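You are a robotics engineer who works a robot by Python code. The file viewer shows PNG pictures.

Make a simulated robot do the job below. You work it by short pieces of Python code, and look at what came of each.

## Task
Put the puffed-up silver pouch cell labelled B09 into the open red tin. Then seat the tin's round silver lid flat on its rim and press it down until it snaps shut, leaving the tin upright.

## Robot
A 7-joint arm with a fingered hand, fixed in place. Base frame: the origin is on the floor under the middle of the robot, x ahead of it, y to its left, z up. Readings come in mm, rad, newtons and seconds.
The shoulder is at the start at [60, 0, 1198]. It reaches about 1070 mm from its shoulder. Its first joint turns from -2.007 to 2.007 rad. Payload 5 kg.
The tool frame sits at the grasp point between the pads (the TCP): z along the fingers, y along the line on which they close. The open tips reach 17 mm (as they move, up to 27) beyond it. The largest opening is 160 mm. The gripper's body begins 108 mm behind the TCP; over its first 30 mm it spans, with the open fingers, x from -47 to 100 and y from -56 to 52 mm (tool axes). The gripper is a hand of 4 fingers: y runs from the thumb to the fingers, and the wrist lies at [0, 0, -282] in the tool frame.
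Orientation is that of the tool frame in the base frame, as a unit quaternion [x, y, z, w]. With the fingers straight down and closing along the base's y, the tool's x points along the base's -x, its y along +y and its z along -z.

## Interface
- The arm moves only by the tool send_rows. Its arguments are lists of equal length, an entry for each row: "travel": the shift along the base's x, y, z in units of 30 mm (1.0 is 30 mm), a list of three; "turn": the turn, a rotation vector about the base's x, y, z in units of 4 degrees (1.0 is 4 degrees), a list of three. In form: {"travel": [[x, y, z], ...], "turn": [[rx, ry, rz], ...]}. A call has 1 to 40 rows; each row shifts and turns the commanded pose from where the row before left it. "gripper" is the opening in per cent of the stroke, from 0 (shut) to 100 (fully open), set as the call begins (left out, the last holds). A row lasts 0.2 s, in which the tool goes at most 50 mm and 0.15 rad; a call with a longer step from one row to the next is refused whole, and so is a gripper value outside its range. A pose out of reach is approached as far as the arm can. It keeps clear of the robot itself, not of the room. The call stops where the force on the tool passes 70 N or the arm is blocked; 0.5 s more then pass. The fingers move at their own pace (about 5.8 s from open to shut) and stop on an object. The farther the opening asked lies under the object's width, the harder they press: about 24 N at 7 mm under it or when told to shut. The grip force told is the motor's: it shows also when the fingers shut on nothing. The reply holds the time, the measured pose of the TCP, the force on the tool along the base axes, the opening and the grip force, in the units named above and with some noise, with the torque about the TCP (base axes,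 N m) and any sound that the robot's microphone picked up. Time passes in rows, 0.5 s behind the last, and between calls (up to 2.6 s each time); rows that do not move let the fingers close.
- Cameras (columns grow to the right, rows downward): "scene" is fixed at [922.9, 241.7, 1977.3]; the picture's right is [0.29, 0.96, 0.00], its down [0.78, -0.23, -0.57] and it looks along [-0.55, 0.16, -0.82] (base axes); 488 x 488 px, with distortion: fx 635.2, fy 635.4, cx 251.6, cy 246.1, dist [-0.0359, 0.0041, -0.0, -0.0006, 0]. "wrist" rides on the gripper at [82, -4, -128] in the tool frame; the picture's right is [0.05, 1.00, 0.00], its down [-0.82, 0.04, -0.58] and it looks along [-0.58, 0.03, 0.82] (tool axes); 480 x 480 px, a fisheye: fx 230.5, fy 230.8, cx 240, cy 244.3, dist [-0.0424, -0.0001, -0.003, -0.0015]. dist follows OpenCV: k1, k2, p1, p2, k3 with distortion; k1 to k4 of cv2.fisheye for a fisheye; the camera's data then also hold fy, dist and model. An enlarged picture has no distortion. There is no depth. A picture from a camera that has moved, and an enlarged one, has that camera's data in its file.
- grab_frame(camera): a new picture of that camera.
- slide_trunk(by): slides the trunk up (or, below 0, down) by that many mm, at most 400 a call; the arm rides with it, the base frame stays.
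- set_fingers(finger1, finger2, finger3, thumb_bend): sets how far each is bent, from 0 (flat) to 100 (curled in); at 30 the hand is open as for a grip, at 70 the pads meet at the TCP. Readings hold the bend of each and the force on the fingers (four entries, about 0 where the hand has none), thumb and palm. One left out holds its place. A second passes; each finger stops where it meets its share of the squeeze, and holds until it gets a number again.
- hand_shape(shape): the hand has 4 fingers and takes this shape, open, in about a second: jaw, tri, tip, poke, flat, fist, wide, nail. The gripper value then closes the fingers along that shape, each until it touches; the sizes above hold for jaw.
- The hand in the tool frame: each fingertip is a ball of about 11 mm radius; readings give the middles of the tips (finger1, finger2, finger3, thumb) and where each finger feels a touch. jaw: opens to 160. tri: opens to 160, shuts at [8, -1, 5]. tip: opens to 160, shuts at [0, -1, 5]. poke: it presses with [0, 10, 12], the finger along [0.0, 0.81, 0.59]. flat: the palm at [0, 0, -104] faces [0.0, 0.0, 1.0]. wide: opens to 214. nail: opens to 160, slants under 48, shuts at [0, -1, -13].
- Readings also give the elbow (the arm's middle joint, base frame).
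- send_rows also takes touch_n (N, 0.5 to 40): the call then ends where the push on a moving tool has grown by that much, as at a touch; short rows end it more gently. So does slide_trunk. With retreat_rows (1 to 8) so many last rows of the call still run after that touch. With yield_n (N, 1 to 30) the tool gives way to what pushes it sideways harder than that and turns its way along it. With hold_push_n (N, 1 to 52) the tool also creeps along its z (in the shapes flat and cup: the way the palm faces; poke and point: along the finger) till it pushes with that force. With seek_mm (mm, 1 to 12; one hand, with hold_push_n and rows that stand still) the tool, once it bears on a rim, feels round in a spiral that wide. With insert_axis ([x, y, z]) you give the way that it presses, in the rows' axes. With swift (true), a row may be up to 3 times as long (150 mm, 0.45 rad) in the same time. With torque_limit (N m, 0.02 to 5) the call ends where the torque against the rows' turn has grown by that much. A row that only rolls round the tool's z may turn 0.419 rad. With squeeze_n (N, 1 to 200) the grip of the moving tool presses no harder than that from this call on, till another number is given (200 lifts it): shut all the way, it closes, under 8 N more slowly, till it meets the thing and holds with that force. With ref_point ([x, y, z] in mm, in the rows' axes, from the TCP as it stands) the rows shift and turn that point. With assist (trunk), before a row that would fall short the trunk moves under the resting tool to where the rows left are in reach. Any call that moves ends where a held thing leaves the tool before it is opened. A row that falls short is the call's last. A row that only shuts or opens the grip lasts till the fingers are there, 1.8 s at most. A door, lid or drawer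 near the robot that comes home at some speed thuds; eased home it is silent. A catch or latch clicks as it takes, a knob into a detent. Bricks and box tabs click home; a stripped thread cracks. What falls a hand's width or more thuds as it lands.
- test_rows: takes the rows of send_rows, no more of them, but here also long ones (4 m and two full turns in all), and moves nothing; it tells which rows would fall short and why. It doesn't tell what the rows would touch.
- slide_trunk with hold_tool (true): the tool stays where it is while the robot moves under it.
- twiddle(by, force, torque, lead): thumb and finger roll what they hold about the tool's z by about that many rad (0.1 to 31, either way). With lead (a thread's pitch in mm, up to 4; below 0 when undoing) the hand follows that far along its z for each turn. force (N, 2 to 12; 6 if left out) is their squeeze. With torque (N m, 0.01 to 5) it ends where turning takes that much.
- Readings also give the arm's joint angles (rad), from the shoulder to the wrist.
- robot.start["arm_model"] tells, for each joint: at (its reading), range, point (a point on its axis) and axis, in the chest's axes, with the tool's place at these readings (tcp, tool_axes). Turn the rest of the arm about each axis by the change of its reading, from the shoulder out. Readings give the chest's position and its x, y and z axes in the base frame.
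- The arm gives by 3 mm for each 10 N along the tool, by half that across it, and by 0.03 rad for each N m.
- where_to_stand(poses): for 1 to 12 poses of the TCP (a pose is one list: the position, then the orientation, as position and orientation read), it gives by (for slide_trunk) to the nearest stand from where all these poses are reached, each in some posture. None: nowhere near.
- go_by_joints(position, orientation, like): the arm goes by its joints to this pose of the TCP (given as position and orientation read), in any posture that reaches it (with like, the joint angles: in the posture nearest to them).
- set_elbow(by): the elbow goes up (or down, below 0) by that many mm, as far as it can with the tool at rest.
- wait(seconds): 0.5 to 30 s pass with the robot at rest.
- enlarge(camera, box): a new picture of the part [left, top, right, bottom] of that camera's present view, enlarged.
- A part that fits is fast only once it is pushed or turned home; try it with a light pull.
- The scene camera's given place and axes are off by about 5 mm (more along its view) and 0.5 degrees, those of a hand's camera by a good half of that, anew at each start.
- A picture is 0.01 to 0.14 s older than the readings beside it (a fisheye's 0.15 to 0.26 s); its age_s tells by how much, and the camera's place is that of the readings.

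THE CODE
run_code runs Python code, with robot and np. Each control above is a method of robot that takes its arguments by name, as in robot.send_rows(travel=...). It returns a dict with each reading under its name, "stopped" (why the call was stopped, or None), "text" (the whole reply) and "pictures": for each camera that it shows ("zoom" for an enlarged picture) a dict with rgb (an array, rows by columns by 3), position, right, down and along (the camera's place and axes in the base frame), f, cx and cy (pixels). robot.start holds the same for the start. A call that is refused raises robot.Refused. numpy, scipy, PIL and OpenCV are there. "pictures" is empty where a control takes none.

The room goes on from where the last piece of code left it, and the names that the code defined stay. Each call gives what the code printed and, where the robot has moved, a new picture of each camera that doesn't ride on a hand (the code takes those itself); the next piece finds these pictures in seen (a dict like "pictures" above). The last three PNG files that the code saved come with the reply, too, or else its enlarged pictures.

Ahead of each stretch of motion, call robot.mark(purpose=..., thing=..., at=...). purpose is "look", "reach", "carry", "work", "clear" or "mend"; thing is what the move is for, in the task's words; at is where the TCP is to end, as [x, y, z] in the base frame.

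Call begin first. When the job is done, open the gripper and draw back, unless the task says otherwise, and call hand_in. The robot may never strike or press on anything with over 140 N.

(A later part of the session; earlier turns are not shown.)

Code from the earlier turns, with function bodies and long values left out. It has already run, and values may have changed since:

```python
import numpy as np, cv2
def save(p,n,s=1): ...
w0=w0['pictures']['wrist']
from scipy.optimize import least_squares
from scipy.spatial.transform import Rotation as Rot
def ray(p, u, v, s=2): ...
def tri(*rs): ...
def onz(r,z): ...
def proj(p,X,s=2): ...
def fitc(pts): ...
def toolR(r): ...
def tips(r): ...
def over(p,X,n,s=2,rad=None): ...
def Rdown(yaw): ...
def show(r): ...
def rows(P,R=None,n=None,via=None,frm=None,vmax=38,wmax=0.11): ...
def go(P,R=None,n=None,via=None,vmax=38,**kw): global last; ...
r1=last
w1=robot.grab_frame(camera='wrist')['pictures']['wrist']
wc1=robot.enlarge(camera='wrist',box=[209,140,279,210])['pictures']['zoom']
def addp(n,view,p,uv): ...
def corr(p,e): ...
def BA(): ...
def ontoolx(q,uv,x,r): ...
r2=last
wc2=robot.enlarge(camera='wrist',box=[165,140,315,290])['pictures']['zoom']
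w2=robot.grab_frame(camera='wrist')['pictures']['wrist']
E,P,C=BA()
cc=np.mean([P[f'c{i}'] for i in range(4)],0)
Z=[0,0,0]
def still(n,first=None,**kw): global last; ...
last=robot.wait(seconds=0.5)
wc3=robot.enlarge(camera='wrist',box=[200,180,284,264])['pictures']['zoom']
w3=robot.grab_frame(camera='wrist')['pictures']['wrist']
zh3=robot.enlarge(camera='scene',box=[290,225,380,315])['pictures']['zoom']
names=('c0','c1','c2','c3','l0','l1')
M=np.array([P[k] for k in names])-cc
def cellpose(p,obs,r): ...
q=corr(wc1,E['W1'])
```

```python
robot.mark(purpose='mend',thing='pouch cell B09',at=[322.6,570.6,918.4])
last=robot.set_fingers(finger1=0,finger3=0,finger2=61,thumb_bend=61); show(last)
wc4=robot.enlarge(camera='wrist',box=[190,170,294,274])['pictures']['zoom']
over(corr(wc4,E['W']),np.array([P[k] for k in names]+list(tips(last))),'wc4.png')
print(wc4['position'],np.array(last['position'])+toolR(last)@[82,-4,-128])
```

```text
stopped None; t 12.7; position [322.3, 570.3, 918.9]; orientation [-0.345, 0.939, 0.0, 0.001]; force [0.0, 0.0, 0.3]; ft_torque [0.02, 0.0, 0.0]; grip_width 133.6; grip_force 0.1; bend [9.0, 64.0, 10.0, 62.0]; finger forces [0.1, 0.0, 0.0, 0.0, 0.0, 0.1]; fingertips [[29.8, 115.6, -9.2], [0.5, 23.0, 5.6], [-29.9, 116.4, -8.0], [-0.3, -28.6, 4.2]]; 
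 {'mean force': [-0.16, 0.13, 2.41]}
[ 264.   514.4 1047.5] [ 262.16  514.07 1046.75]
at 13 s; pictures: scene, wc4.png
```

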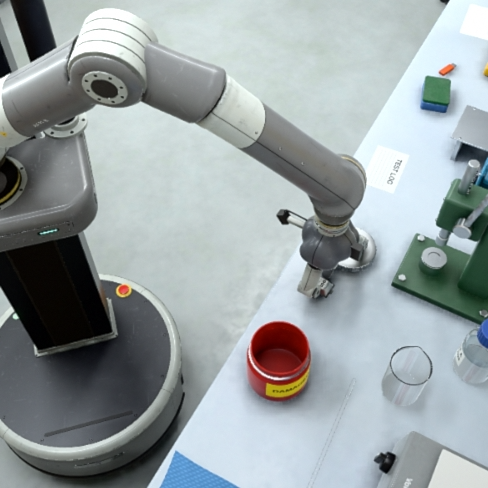

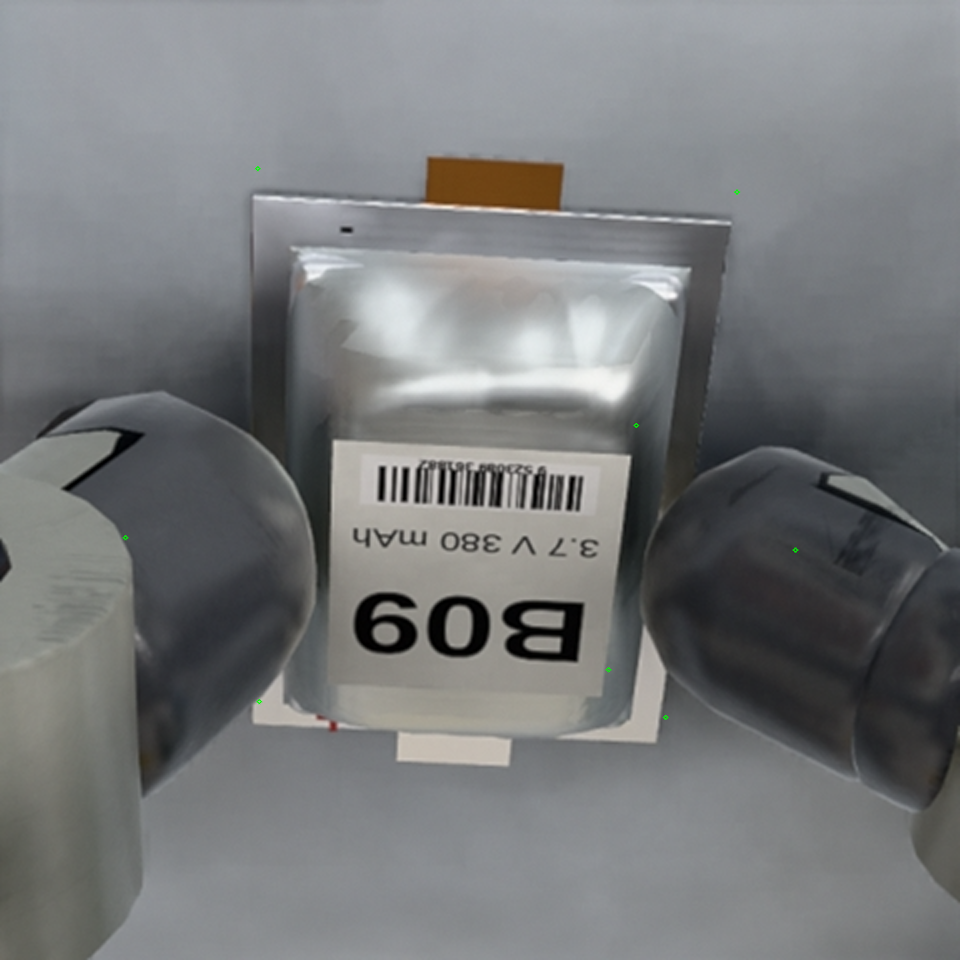

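```python
still(1,first=[0.5,0.2,-0.9])
last=robot.set_fingers(finger1=0,finger3=0,finger2=66.5,thumb_bend=66); show(last)
wc4=robot.enlarge(camera='wrist',box=[190,170,294,274])['pictures']['zoom']
save(wc4,'wc4.png',2)
```

```text
stopped None; t 13.4; position [324.6, 570.7, 919.4]; orientation [-0.345, 0.939, 0.0, 0.001]; force [0.2, 0.4, 0.1]; ft_torque [-0.03, -0.01, 0.01]; grip_width 141.9; grip_force 0.3; bend [3.0, 61.0, 4.0, 61.0]; finger forces [0.0, 0.0, 0.0, 0.0, 0.3, 0.0]; fingertips [[29.5, 122.9, -13.0], [-0.4, 28.5, 6.2], [-30.3, 123.7, -14.6], [0.2, -29.5, 4.0]]; 
 {"joints allow a turn about the tool's z of": [5.236, -1.92]}
stopped None; t 14.7; position [323.8, 570.8, 918.7]; orientation [-0.345, 0.939, -0.002, 0.0]; force [0.7, -0.3, 2.9]; ft_torque [-0.05, -0.06, 0.04]; grip_width 139.3; grip_force 1.5; bend [4.0, 64.0, 1.0, 63.0]; finger forces [0.0, 0.0, 0.0, 0.1, 2.5, 0.0]; fingertips [[30.6, 121.3, -10.6], [0.3, 21.2, 6.7], [-29.7, 125.5, -15.8], [0.5, -28.7, 5.5]]; 
 {'mean force': [0.11, -0.32, 2.01], 'touch': [None, None, None, [2.1, -33.0, 19.6]]}
at 15 s; pictures: scene, wc4.png
```

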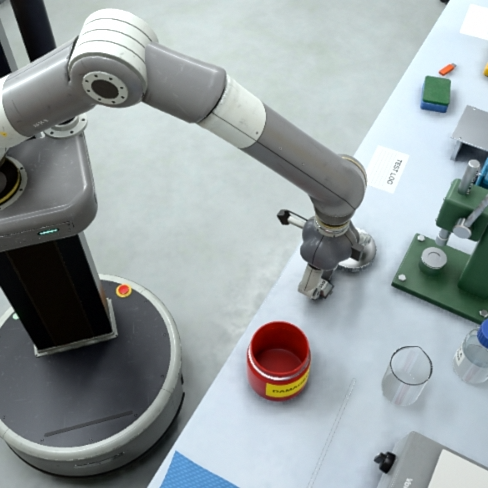

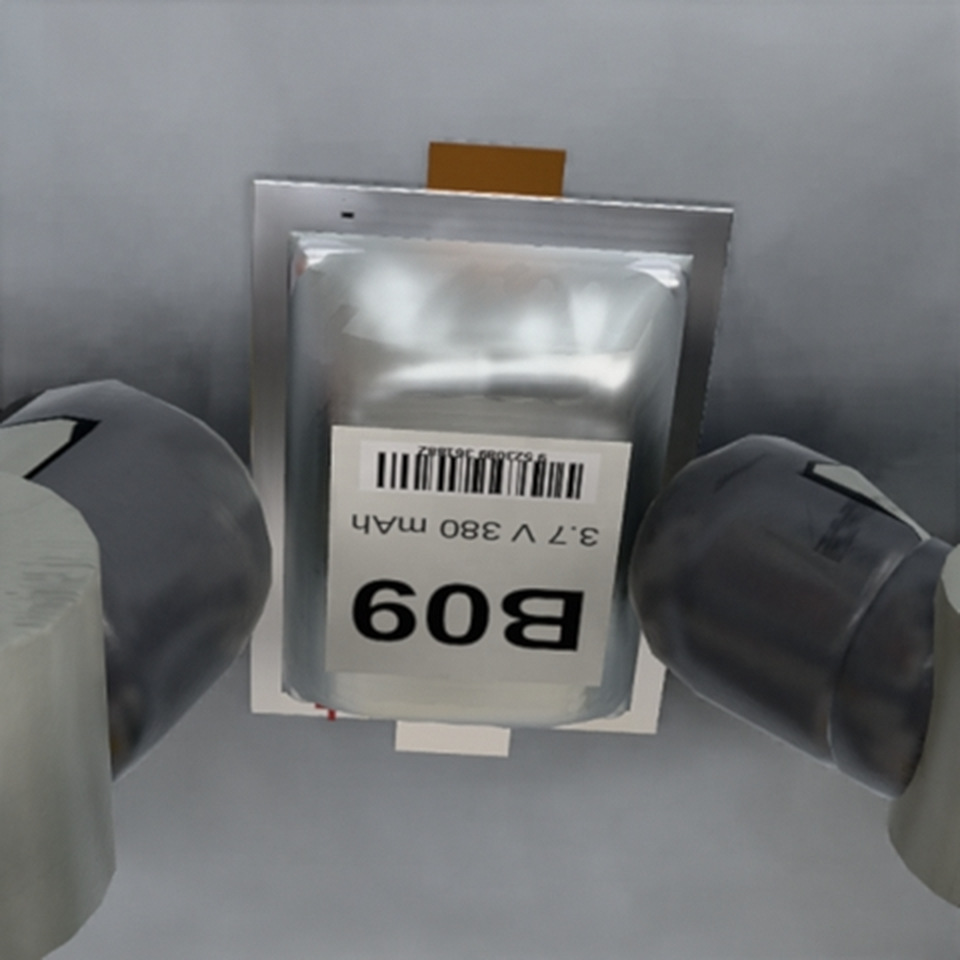

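```python
still(4,first=[0,0,0.8])
wc4=robot.enlarge(camera='wrist',box=[190,170,294,274])['pictures']['zoom']
save(wc4,'wc4.png',2)
```

```text
stopped None; t 15.9; position [323.7, 571.0, 918.8]; orientation [-0.345, 0.939, -0.002, 0.0]; force [0.1, -0.6, 1.3]; ft_torque [-0.04, -0.02, -0.02]; grip_width 141.7; grip_force 0.8; bend [2.0, 66.0, 1.0, 63.0]; finger forces [0.0, 0.0, 0.1, 0.1, 1.0, 0.0]; fingertips [[29.5, 122.7, -14.6], [0.3, 19.2, 7.7], [-29.7, 125.5, -15.8], [0.5, -28.7, 5.5]]; 
 {'mean force': [0.04, -0.36, 0.84], 'touch': [None, None, None, [1.8, -32.7, 19.8]], "joints allow a turn about the tool's z of": [5.236, -1.92]}
at 16 s; pictures: scene, wc4.png
```

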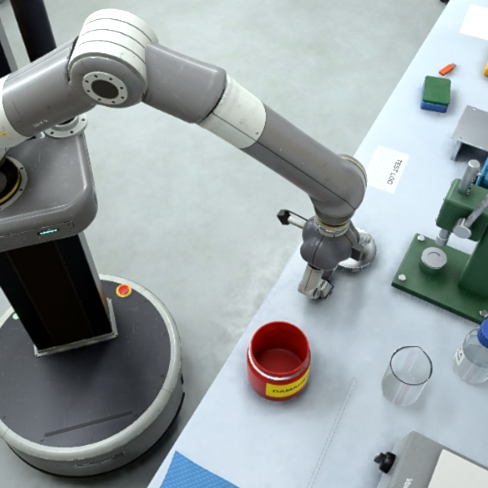

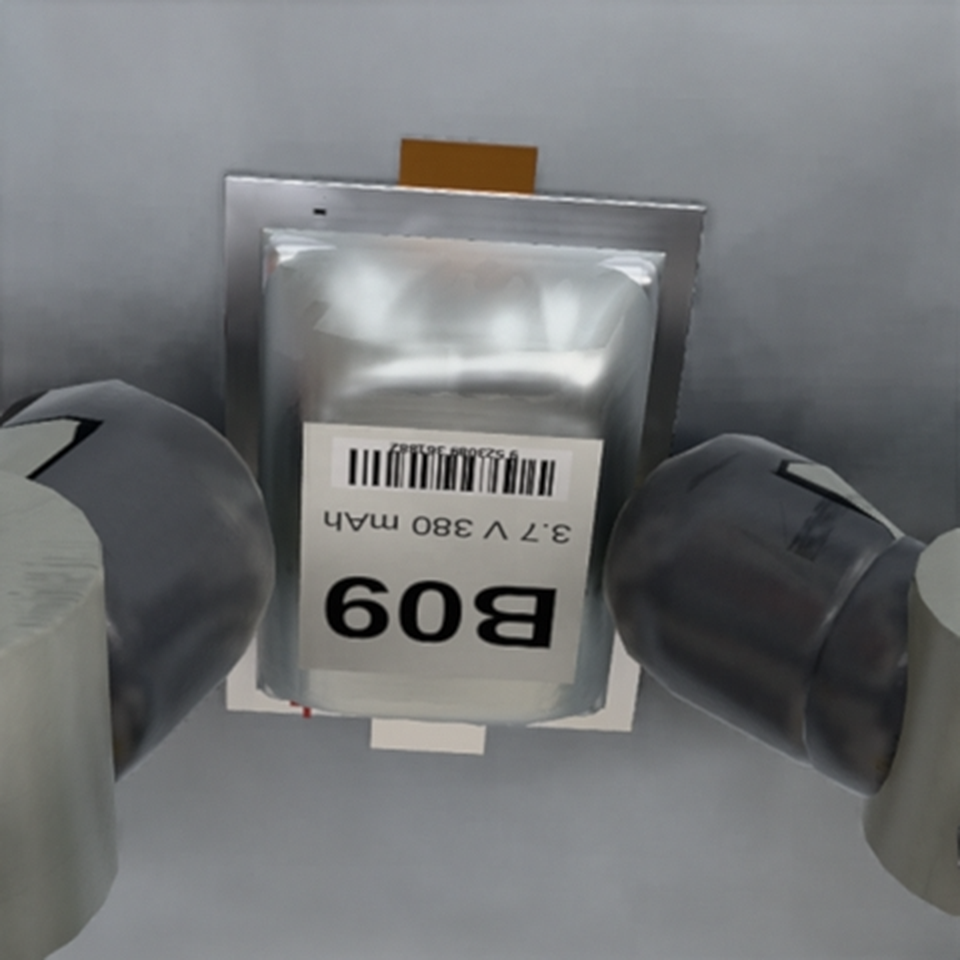

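```python
last=robot.set_fingers(finger2=71,thumb_bend=66); show(last)
wc4=robot.enlarge(camera='wrist',box=[190,170,294,274])['pictures']['zoom']
save(wc4,'wc4.png',2)
```

```text
stopped None; t 17.2; position [323.9, 570.9, 919.2]; orientation [-0.346, 0.938, -0.001, 0.0]; force [-1.2, -0.2, 2.5]; ft_torque [0.0, 0.04, 0.01]; grip_width 136.5; grip_force 3.7; bend [1.0, 66.0, 1.0, 65.0]; finger forces [0.0, 3.6, 0.1, 0.0, 3.6, 0.1]; fingertips [[30.4, 123.9, -14.2], [-0.1, 16.8, 6.6], [-29.7, 125.5, -15.8], [0.0, -22.5, 5.0]]; 
 {'mean force': [0.51, -0.3, 1.34], 'touch': [None, [-0.3, 10.9, 12.1], None, [0.2, -14.5, 11.2]]}
at 17 s; pictures: scene, wc4.png
```

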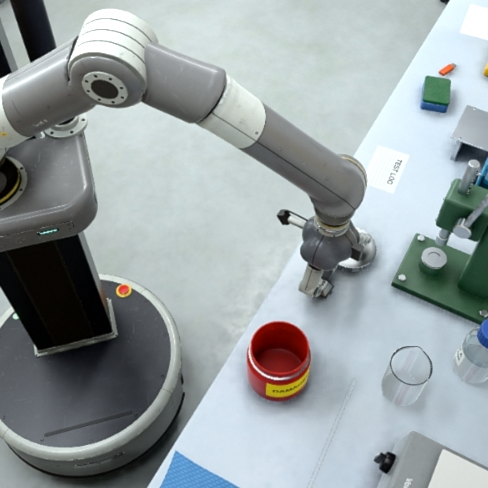

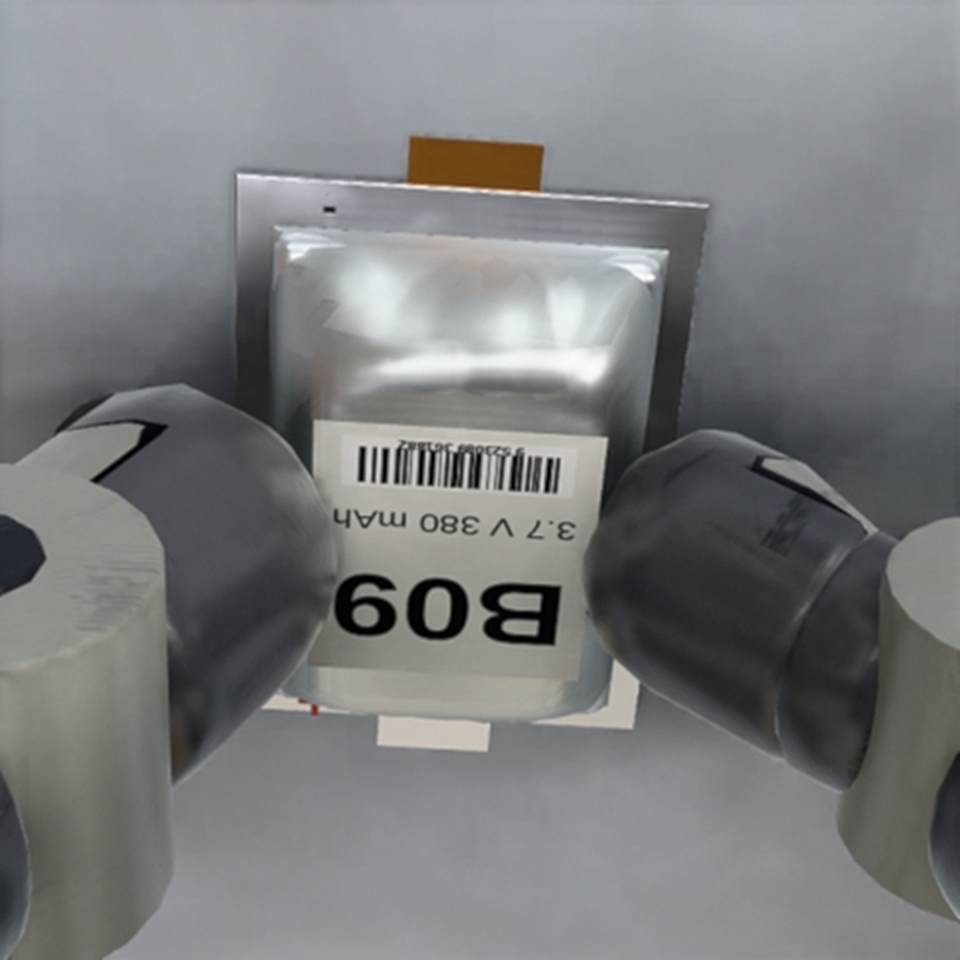

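```python
robot.mark(purpose='carry',thing='pouch cell B09',at=[324,571,929])
cellpose(wc4,[(710,203),(236,173),None,(634,728),(608,437),(579,680)],last)
go(np.array(last['position'])+[0,0,10],None,n=3)
wc5=robot.enlarge(camera='wrist',box=[190,170,294,274])['pictures']['zoom']
save(wc5,'wc5.png',2)
```

```text
world [326.75 567.03 901.13] tool [ 0.33 -4.76 18.08] rot [ 0.11 -0.62 -1.  ] res 1.9312129415735058
stopped stopped in row 3: the held thing left the tool; the commanded pose is now the measured one; t 18.2; position [323.7, 571.0, 928.6]; orientation [-0.346, 0.938, -0.001, 0.0]; force [-0.2, 0.4, 0.1]; ft_torque [0.03, -0.03, 0.01]; grip_width 133.8; grip_force 0.0; bend [1.0, 68.0, 1.0, 66.0]; finger forces [0.0, 0.0, 0.0, 0.1, 0.0, 0.0]; fingertips [[30.4, 123.9, -14.2], [-1.2, 14.3, 6.3], [-29.7, 125.5, -15.8], [0.2, -21.1, 5.3]]; 
 {"joints allow a turn about the tool's z of": [5.236, -1.92], 'stopped in row 3': 'the held thing left the tool; the commanded pose is now the measured one'}
at 18 s; pictures: scene, wc5.png
```

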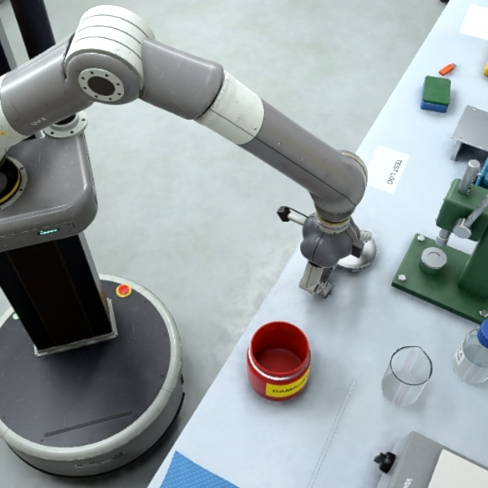

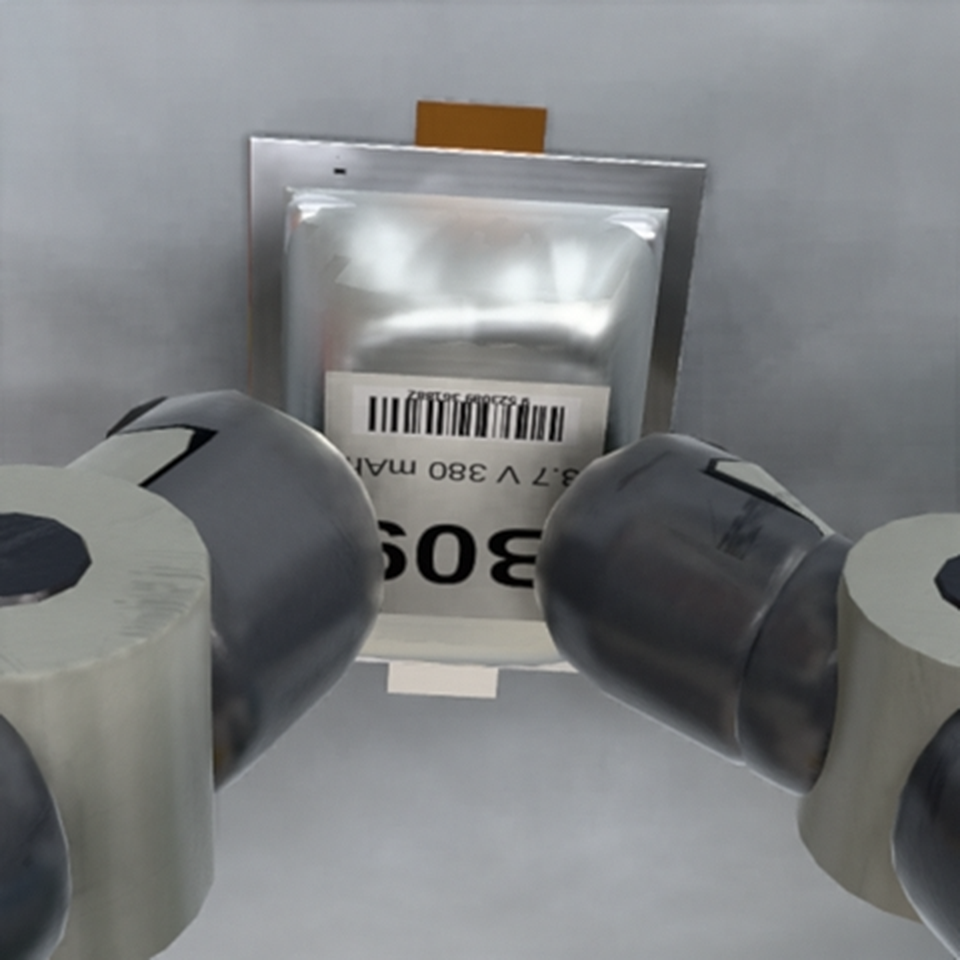

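```python
x=cellpose(wc5,[(706,162),(250,136),None,None,(609,387),None],last)
robot.mark(purpose='mend',thing='pouch cell B09',at=[318,578,952])
go([318,578,952],None,n=3)
last=robot.hand_shape(shape='nail'); show(last)
r6=last
w6=robot.grab_frame(camera='wrist')['pictures']['wrist']; save(w6,'w6.png',2)
wc6=robot.enlarge(camera='wrist',box=[195,155,290,250])['pictures']['zoom']; save(wc6,'wc6.png',2)
print(robot.test_rows(**rows([326,567,930],Rdown(-139.3),n=30,via=[[300,598,965]]))['text'])
print(np.sum(rows([326,567,930],Rdown(-139.3),n=30)['turn'],0)*4)
S0=corr(robot.start['pictures']['scene'],E['S'])
for n,uv,z in [('plate corner',(784,570),912),('plate c2',(836,466),912),('anvil',(868,515),950),('ram top',(948,330),1150),('ram bot',(882,482),990),('hub',(925,462),1060),('beaker',(800,775),900)]: print(n,onz(ray(S0,*uv),z))
```

```text
world [325.65 567.43 900.18] tool [ 0.82 -3.93 28.43] rot [-4.08  2.26 -1.  ] res 1.3642420526593924e-12
stopped None; t 19.2; position [317.7, 577.7, 953.0]; orientation [-0.346, 0.938, 0.0, 0.001]; force [-0.1, -0.5, -0.2]; ft_torque [0.0, -0.02, 0.0]; grip_width 133.8; grip_force 0.0; bend [1.0, 68.0, 1.0, 66.0]; finger forces [0.1, 0.0, 0.1, 0.1, 0.0, 0.0]; fingertips [[30.4, 123.9, -14.2], [-1.2, 14.3, 6.3], [-29.7, 125.5, -15.8], [0.2, -21.1, 5.3]]; 
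 {"joints allow a turn about the tool's z of": [5.236, -1.92]}
stopped None; t 20.1; position [317.7, 577.8, 952.6]; orientation [-0.346, 0.938, -0.001, 0.0]; force [0.2, -0.2, -1.4]; ft_torque [0.05, -0.02, 0.02]; grip_width 160.1; grip_force 0.1; bend [2.0, 32.0, 2.0, 31.0]; finger forces [0.0, 0.0, 0.0, 0.0, 0.0, 0.0]; fingertips [[29.8, 122.7, -13.0], [0.2, 87.0, 7.8], [-29.5, 124.0, -14.6], [-0.3, -88.6, 6.6]]; 
 {}
every row is in reach
fingertips at the last pose, as now bent (base frame): [[429.0, 492.0, 943.0], [383.0, 500.0, 922.0], [385.0, 452.0, 946.0], [268.0, 634.0, 924.0]]
[   0.06   -0.17 -179.79]
plate corner [367.85 702.53 912.  ]
plate c2 [265.34 807.46 912.  ]
anvil [352.86 791.43 950.  ]
ram top [ 304.96  840.7  1150.  ]
ram bot [344.12 800.08 990.  ]
hub [ 376.41  807.89 1060.  ]
beaker [565.82 632.92 900.  ]
at 20 s; pictures: scene, w6.png, wc6.png
```

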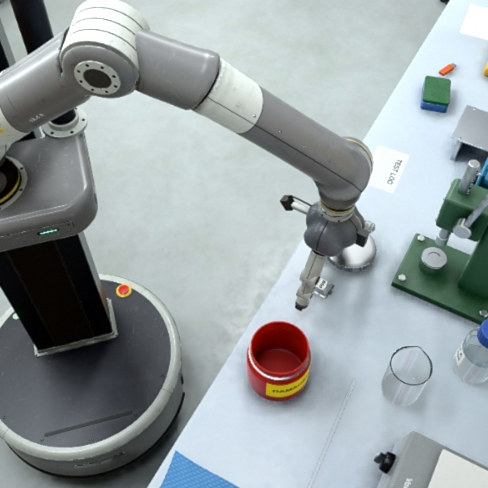

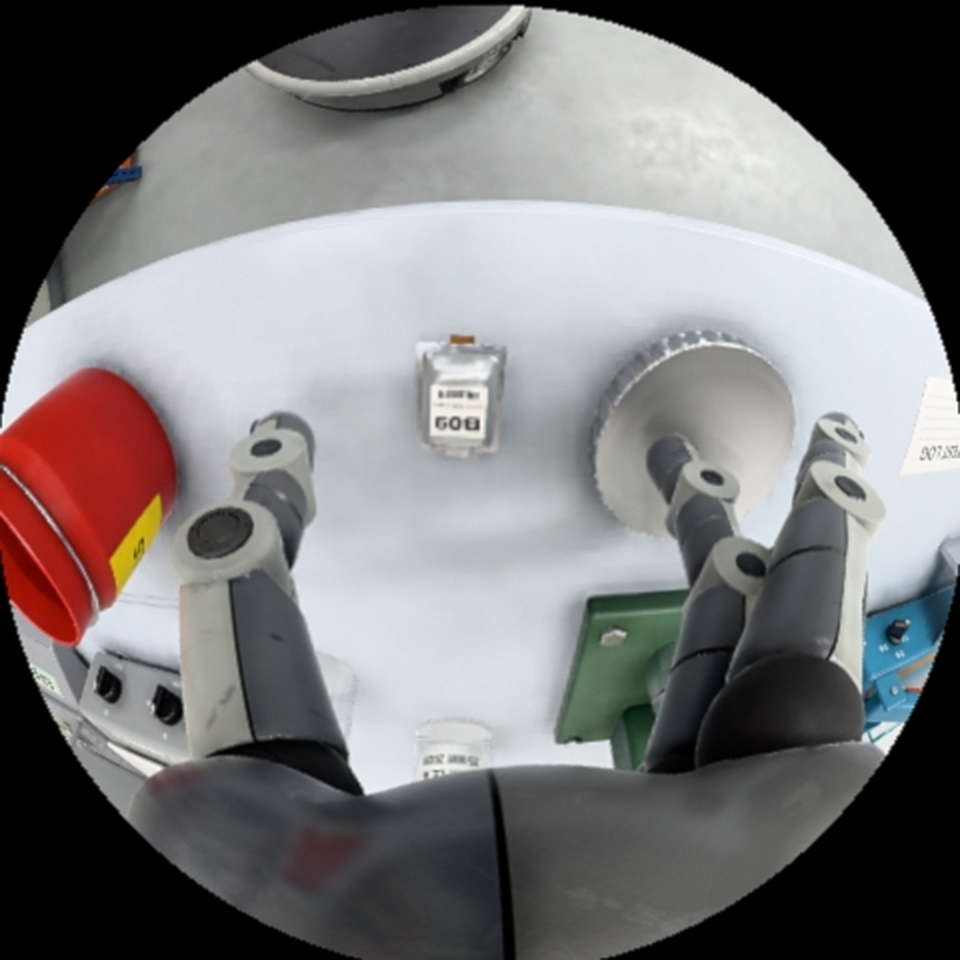

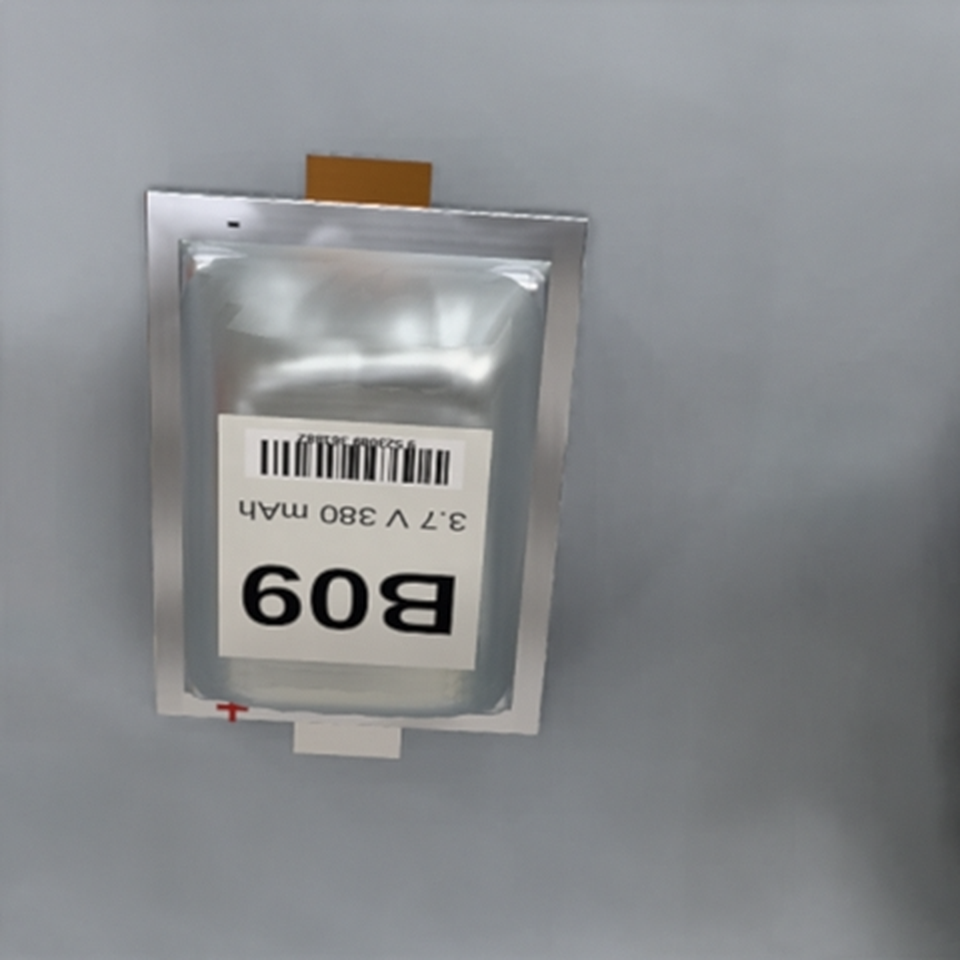

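```python
x=cellpose(wc6,[(588,217),(146,190),(158,714),(537,735),(493,430),(474,669)],last)
def ss(u): u=np.clip(u,0,1); return 3*u**2-2*u**3
def trap(n,k=3):
    v=np.minimum(1,np.minimum((np.arange(n)+.5)/k,(n-np.arange(n)-.5)/k)); return v/v.sum()
def yawof(r):
    y=toolR(r)[:,1]; return np.degrees(np.arctan2(-y[0],y[1]))
n=26
dy=(-140.6)-yawof(last); w=trap(n)*dy; print(np.radians(np.abs(w).max()))
u=np.linspace(0,1,n+1); D=np.array([326.5,566.5,928])-last['position']
tr=np.diff(ss((u-0.72)/0.28))[:,None]*D
robot.mark(purpose='reach',thing='pouch cell B09',at=[327,566,905])
last=robot.send_rows(travel=(tr/30).tolist(),turn=[[0,0,a/4] for a in w],gripper=29); show(last)
r7=last
w7=robot.grab_frame(camera='wrist')['pictures']['wrist']; save(w7,'w7.png',2)
wc7=robot.enlarge(camera='wrist',box=[165,150,315,300])['pictures']['zoom']; over(corr(wc7,E['W']),tips(last),'wc7.png')
zh7=robot.enlarge(camera='scene',box=[240,210,400,370])['pictures']['zoom']; over(corr(zh7,E['S']),tips(last),'zh7.png',rad=10)
```

```text
world [324.45 568.23 903.31] tool [  1.05 -11.57  49.31] rot [ 0.24  0.02 -0.42] res 2.5385428146895492
0.13742194396615703
stopped None; t 25.7; position [326.2, 565.8, 928.2]; orientation [0.942, 0.337, -0.001, 0.002]; force [-0.4, 0.3, 0.7]; ft_torque [-0.01, 0.0, 0.02]; grip_width 48.0; grip_force 0.1; bend [1.0, 63.0, 2.0, 46.0]; finger forces [0.0, 0.0, 0.0, 0.0, 0.0, 0.0]; fingertips [[30.1, 125.1, -15.1], [-0.6, 33.8, -12.6], [-29.5, 124.0, -14.6], [0.3, -36.7, -14.1]]; 
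 {"joints allow a turn about the tool's z of": [2.094, -5.061]}
at 26 s; pictures: scene, w7.png, wc7.png, zh7.png
```

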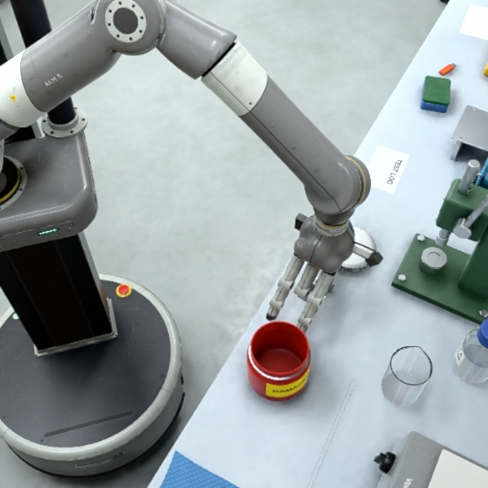

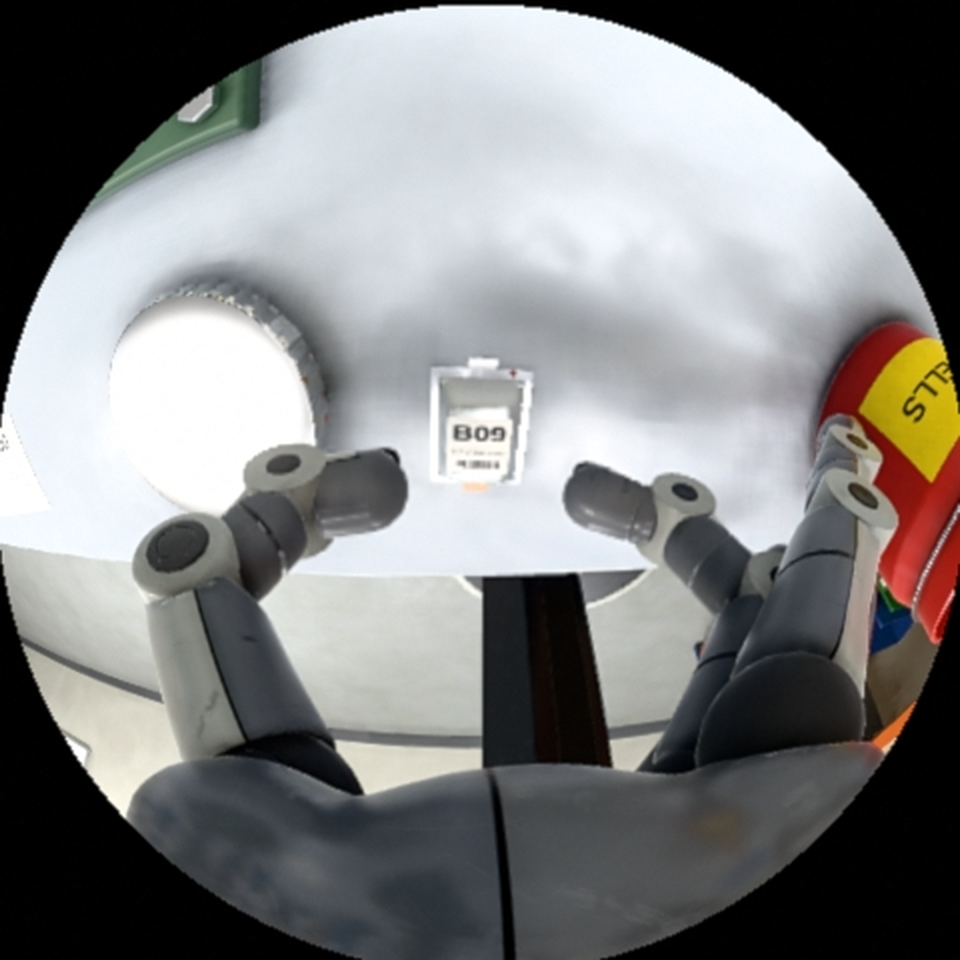

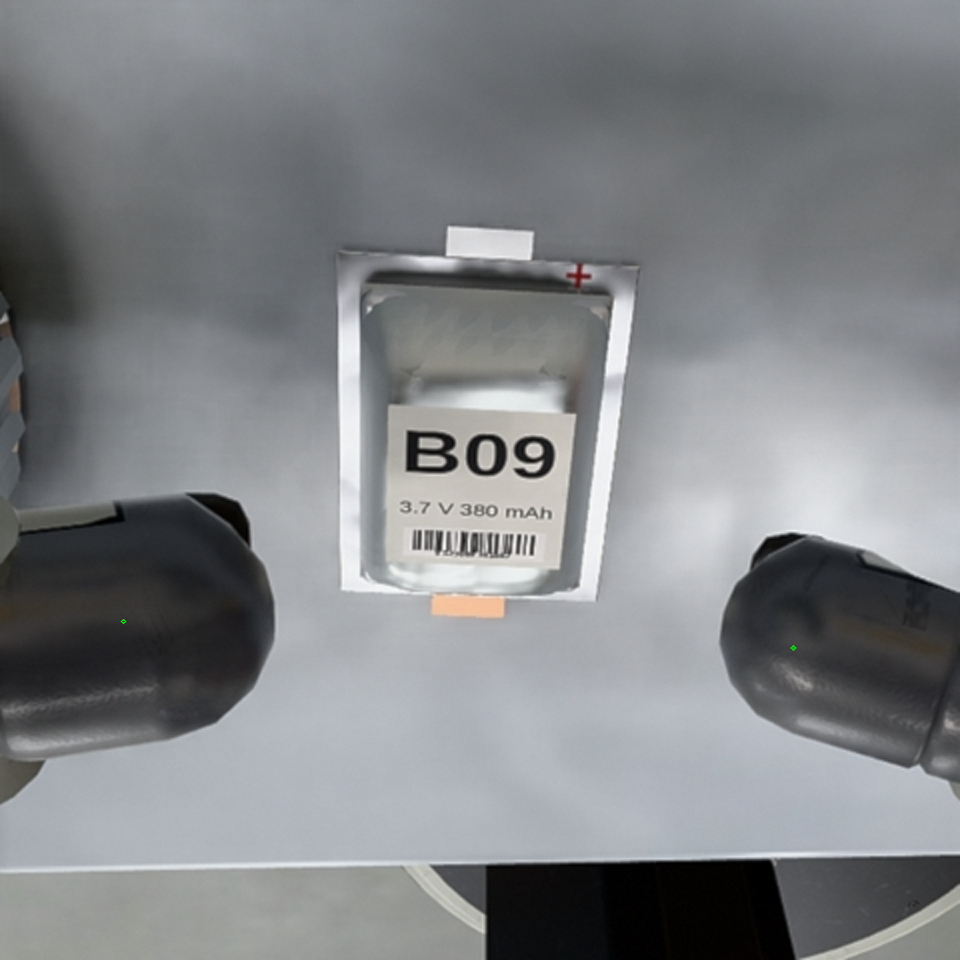

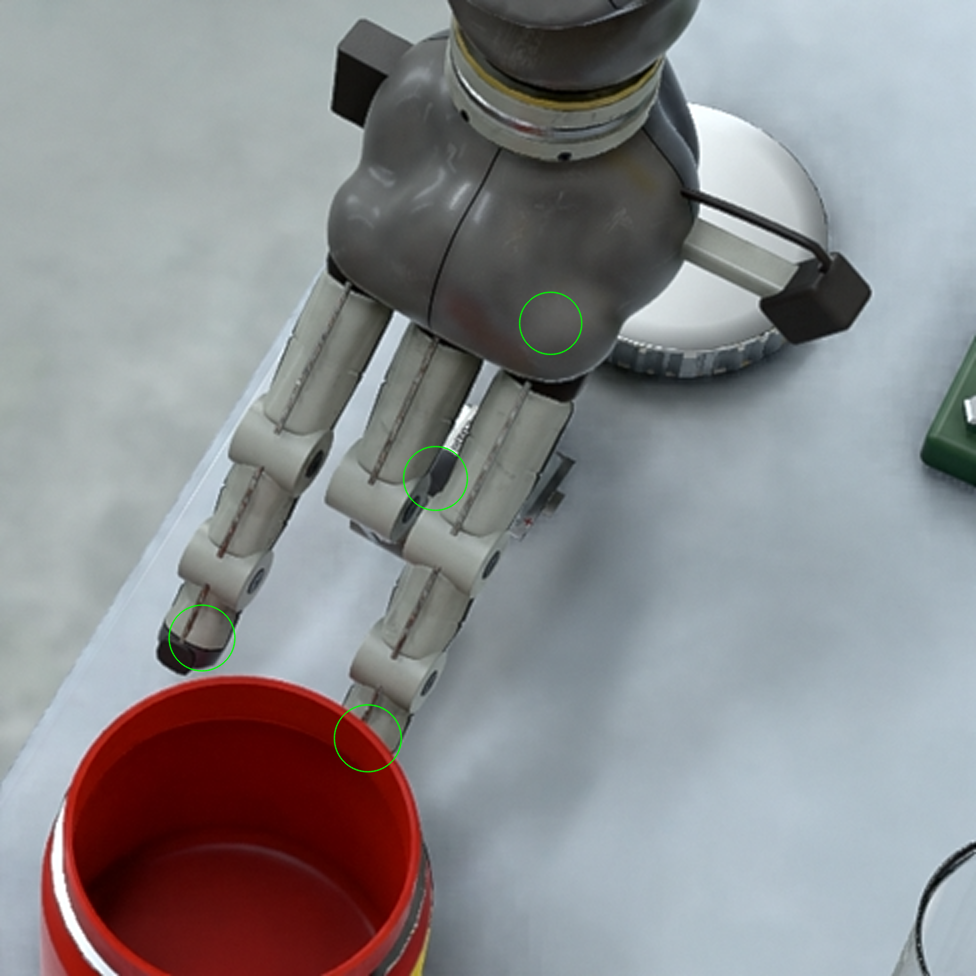

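```python
x=cellpose(wc7,[(342,590),(597,601),(640,266),(337,251),(386,561),(388,405)],last)
print(wc7['position'],w7['position'],np.array(last['position'])+toolR(last)@[82,-4,-128])
q=corr(w7,E['W'])
for n,uv,xx in [('f dip',(685,491),11),('f dip out',(714,500),11),('f dip top',(680,474),11),('t dip',(283,464),14),('t dip top',(288,445),14),('t dip out',(244,480),14),('t pip',(176,546),15),('t nail',(398,458),5),('f nail',(575,468),4)]:
    print(n,ontoolx(q,uv,xx,r7))
zl2=robot.enlarge(camera='scene',box=[310,208,390,288])['pictures']['zoom']
wl7=robot.enlarge(camera='wrist',box=[50,135,170,255])['pictures']['zoom']
th=np.linspace(0,2*np.pi,48,endpoint=False)
def circ(c,r=None,dz=0): r=r or c[3]; return np.c_[c[0]+r*np.cos(th),c[1]+r*np.sin(th),c[2]+dz+0*th]
over(corr(zl2,E['S']),circ(C['lid']),'zl2.png'); over(corr(wl7,E['W']),circ(C['lid']),'wl7.png')
Rt=toolR(last);print(Rt.T@(C['lid'][:3]-last['position']),Rt.T@(C['rim'][:3]-last['position']))
```

```text
world [327.33 566.47 901.09] tool [ 1.39  0.11 27.1 ] rot [ 0.05 -0.9  -0.78] res 1.8766621832489818
[ 389.1  620.3 1054.3] [ 389.1  620.3 1054.3] [ 387.12  621.47 1055.92]
f dip [ 11.    61.1  -21.44]
f dip out [ 11.    69.94 -25.49]
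f dip top [ 11.    63.04 -12.  ]
t dip [ 14.   -57.06 -20.89]
t dip top [ 14.   -59.48 -10.07]
t dip out [ 14.   -66.29 -29.67]
t pip [ 15.   -73.   -59.48]
t nail [  5.   -26.23  -1.1 ]
f nail [ 4.   30.98 -0.77]
[   7.96 -111.66   12.  ] [ 31.56 201.76 -80.05]
at 26 s; pictures: zl2.png, wl7.png
```

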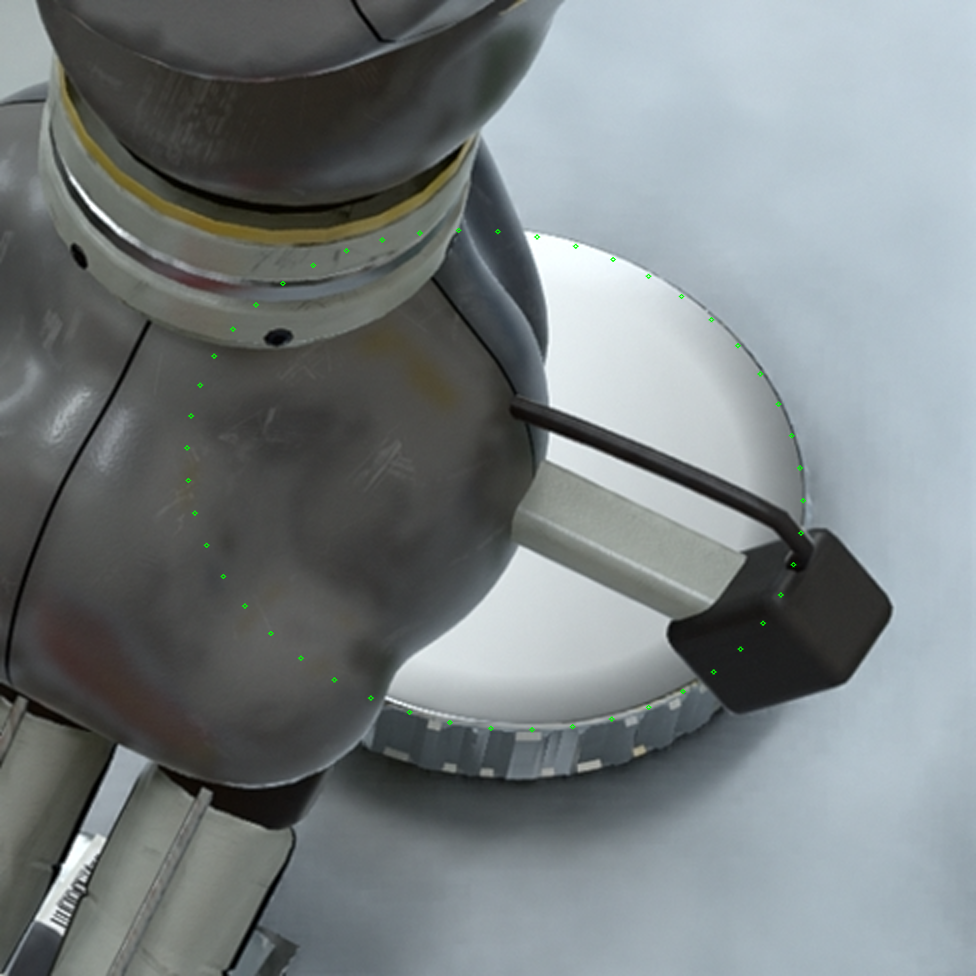

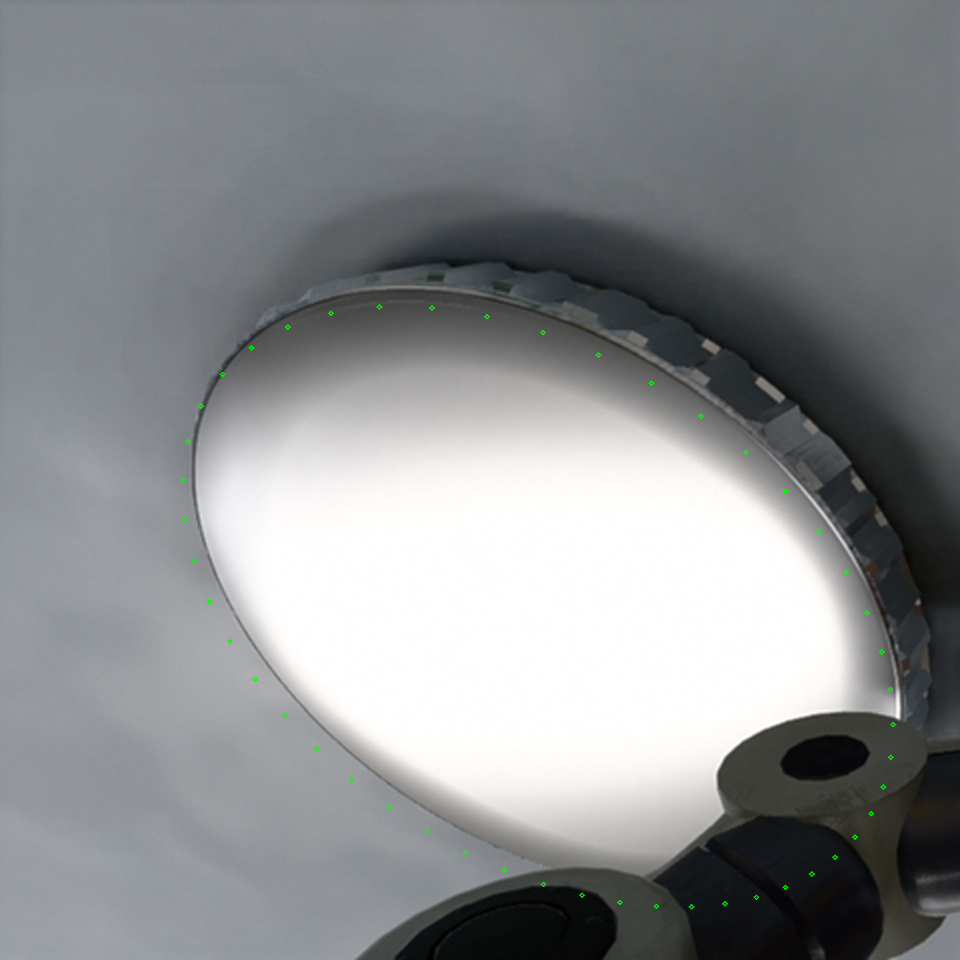

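```python
# tool-fixed wrist camera model from averaged data
prs=[(w0,robot.start),(w1,r1),(w2,r2),(w6,r6),(w7,r7)]
camp=np.mean([toolR(r).T@(p['position']-r['position']) for p,r in prs],0)
camR=Rot.from_matrix([toolR(r).T@np.c_[p['right'],p['down'],p['along']] for p,r in prs]).mean().as_matrix()
print(camp,camR.T)
camp=np.clip(camp,np.array([82,-4,-128])-.5,np.array([82,-4,-128])+.5)
def fixed(p,r):
    q=dict(p);Rt=toolR(r);q['position']=np.array(r['position'])+Rt@camp;q['right'],q['down'],q['along']=(Rt@camR).T;return q
cellpose(fixed(wc7,r7),[(342,590),(597,601),(640,266),(337,251),(386,561),(388,405)],r7)
yt=toolR(last)[:,1].copy();yt[2]=0
path=[(0.3,-3),(0.8,-8),(1.3,-13),(2,-18),(3,-22),(5,-24),(8,-24.3),(10.5,-24.3),(12,-24.3)]
pp=np.array([[0,0,0]]+[s*yt+[0,0,z] for s,z in path])
w=np.r_[trap(6,2)*7,0,0,0]
robot.mark(purpose='reach',thing='pouch cell B09',at=(np.array(last['position'])+pp[-1]).tolist())
last=robot.send_rows(travel=(np.diff(pp,axis=0)/30).tolist(),turn=[[0,0,a/4] for a in w],gripper=21.5,touch_n=3); show(last)
r8=last
w8=robot.grab_frame(camera='wrist')['pictures']['wrist']; save(w8,'w8.png',2)
wc8=robot.enlarge(camera='wrist',box=[165,160,315,310])['pictures']['zoom']; over(corr(fixed(wc8,last),E['W']),tips(last),'wc8.png')
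```

```text
[  81.91   -4.44 -127.08] [[ 0.05  1.   -0.  ]
 [-0.81  0.04 -0.58]
 [-0.58  0.03  0.82]]
world [324.86 568.02 902.26] tool [ 0.45 -2.65 25.94] rot [ 0.06 -0.87 -0.84] res 1.874218294143816
stopped None; t 27.9; position [334.5, 557.1, 904.9]; orientation [0.92, 0.391, -0.002, 0.001]; force [0.4, 0.2, -0.6]; ft_torque [0.01, -0.04, 0.0]; grip_width 33.9; grip_force 0.1; bend [3.0, 67.0, 2.0, 51.0]; finger forces [0.0, 0.0, 0.0, 0.1, 0.1, 0.1]; fingertips [[30.0, 122.0, -12.0], [0.0, 27.7, -11.8], [-30.2, 124.9, -14.1], [-0.1, -31.0, -14.2]]; 
 {"joints allow a turn about the tool's z of": [2.269, -5.061]}
at 28 s; pictures: scene, w8.png, wc8.png
```

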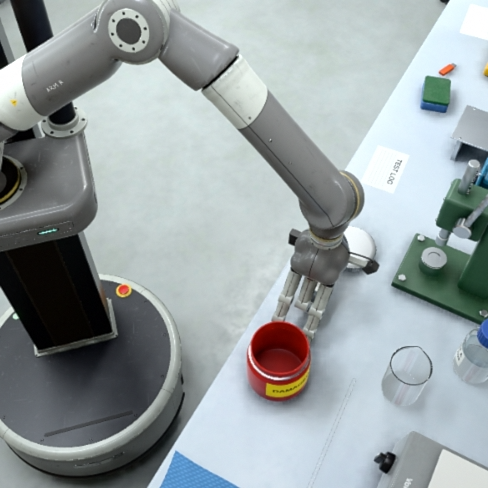

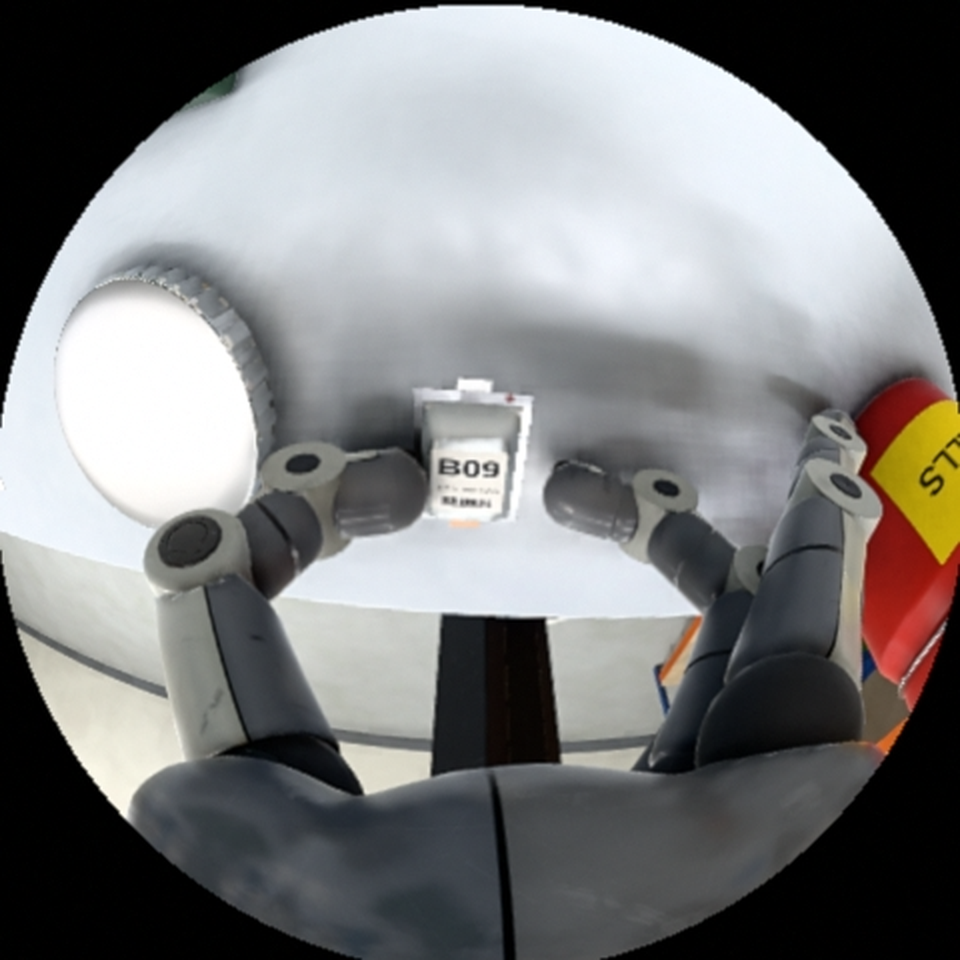

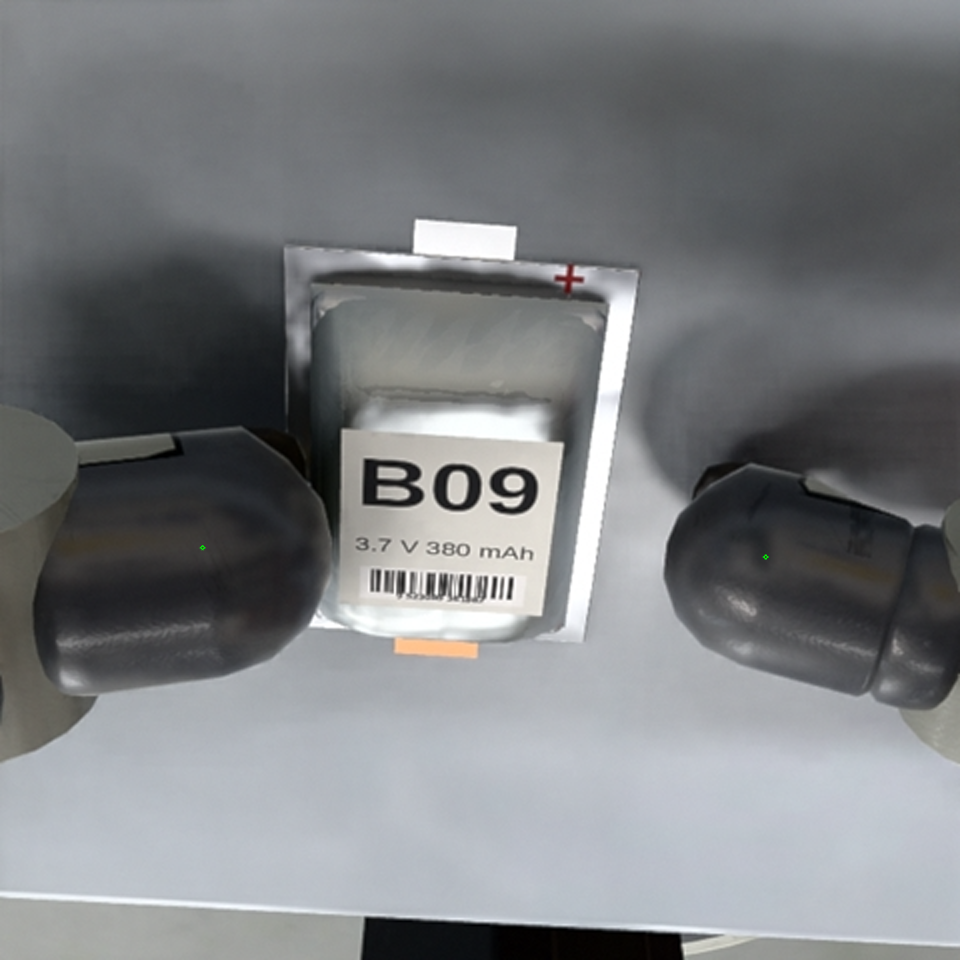

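```python
x=cellpose(fixed(wc8,r8),[None,(582,641),(640,270),(284,245),(338,603),(341,428)],r8)
q=corr(fixed(wc8,r8),E['W'])
for n,uv,xx in [('t nail',(297,437),6),('t nail mid',(307,475),0),('f nail',(706,468),5),('f nail mid',(693,495),0)]: print(n,ontoolx(q,uv,xx,r8))
q=corr(fixed(w8,r8),E['W'])
for n,uv,xx in [('t dip',(302,462),14),('f dip',(662,487),11)]: print(n,ontoolx(q,uv,xx,r8))
Rt=toolR(last);print(Rt.T@(C['lid'][:3]-last['position']),Rt.T@(C['rim'][:3]-last['position']))
```

```text
world [331.46 562.8  904.03] tool [ 2.   -6.15  0.86] rot [ 0.18 -0.01  4.36] res 1.8433528650467679
t nail [  6.   -22.52  -1.58]
t nail mid [  0.   -21.77   0.32]
f nail [ 5.   21.94 -2.65]
f nail mid [ 0.   21.54 -0.38]
t dip [ 14.   -53.53 -22.08]
f dip [ 11.    50.16 -22.5 ]
[  21.31 -121.95  -11.06] [   8.2   191.86 -103.85]
at 28 s; pictures: none, as the robot has not moved
```

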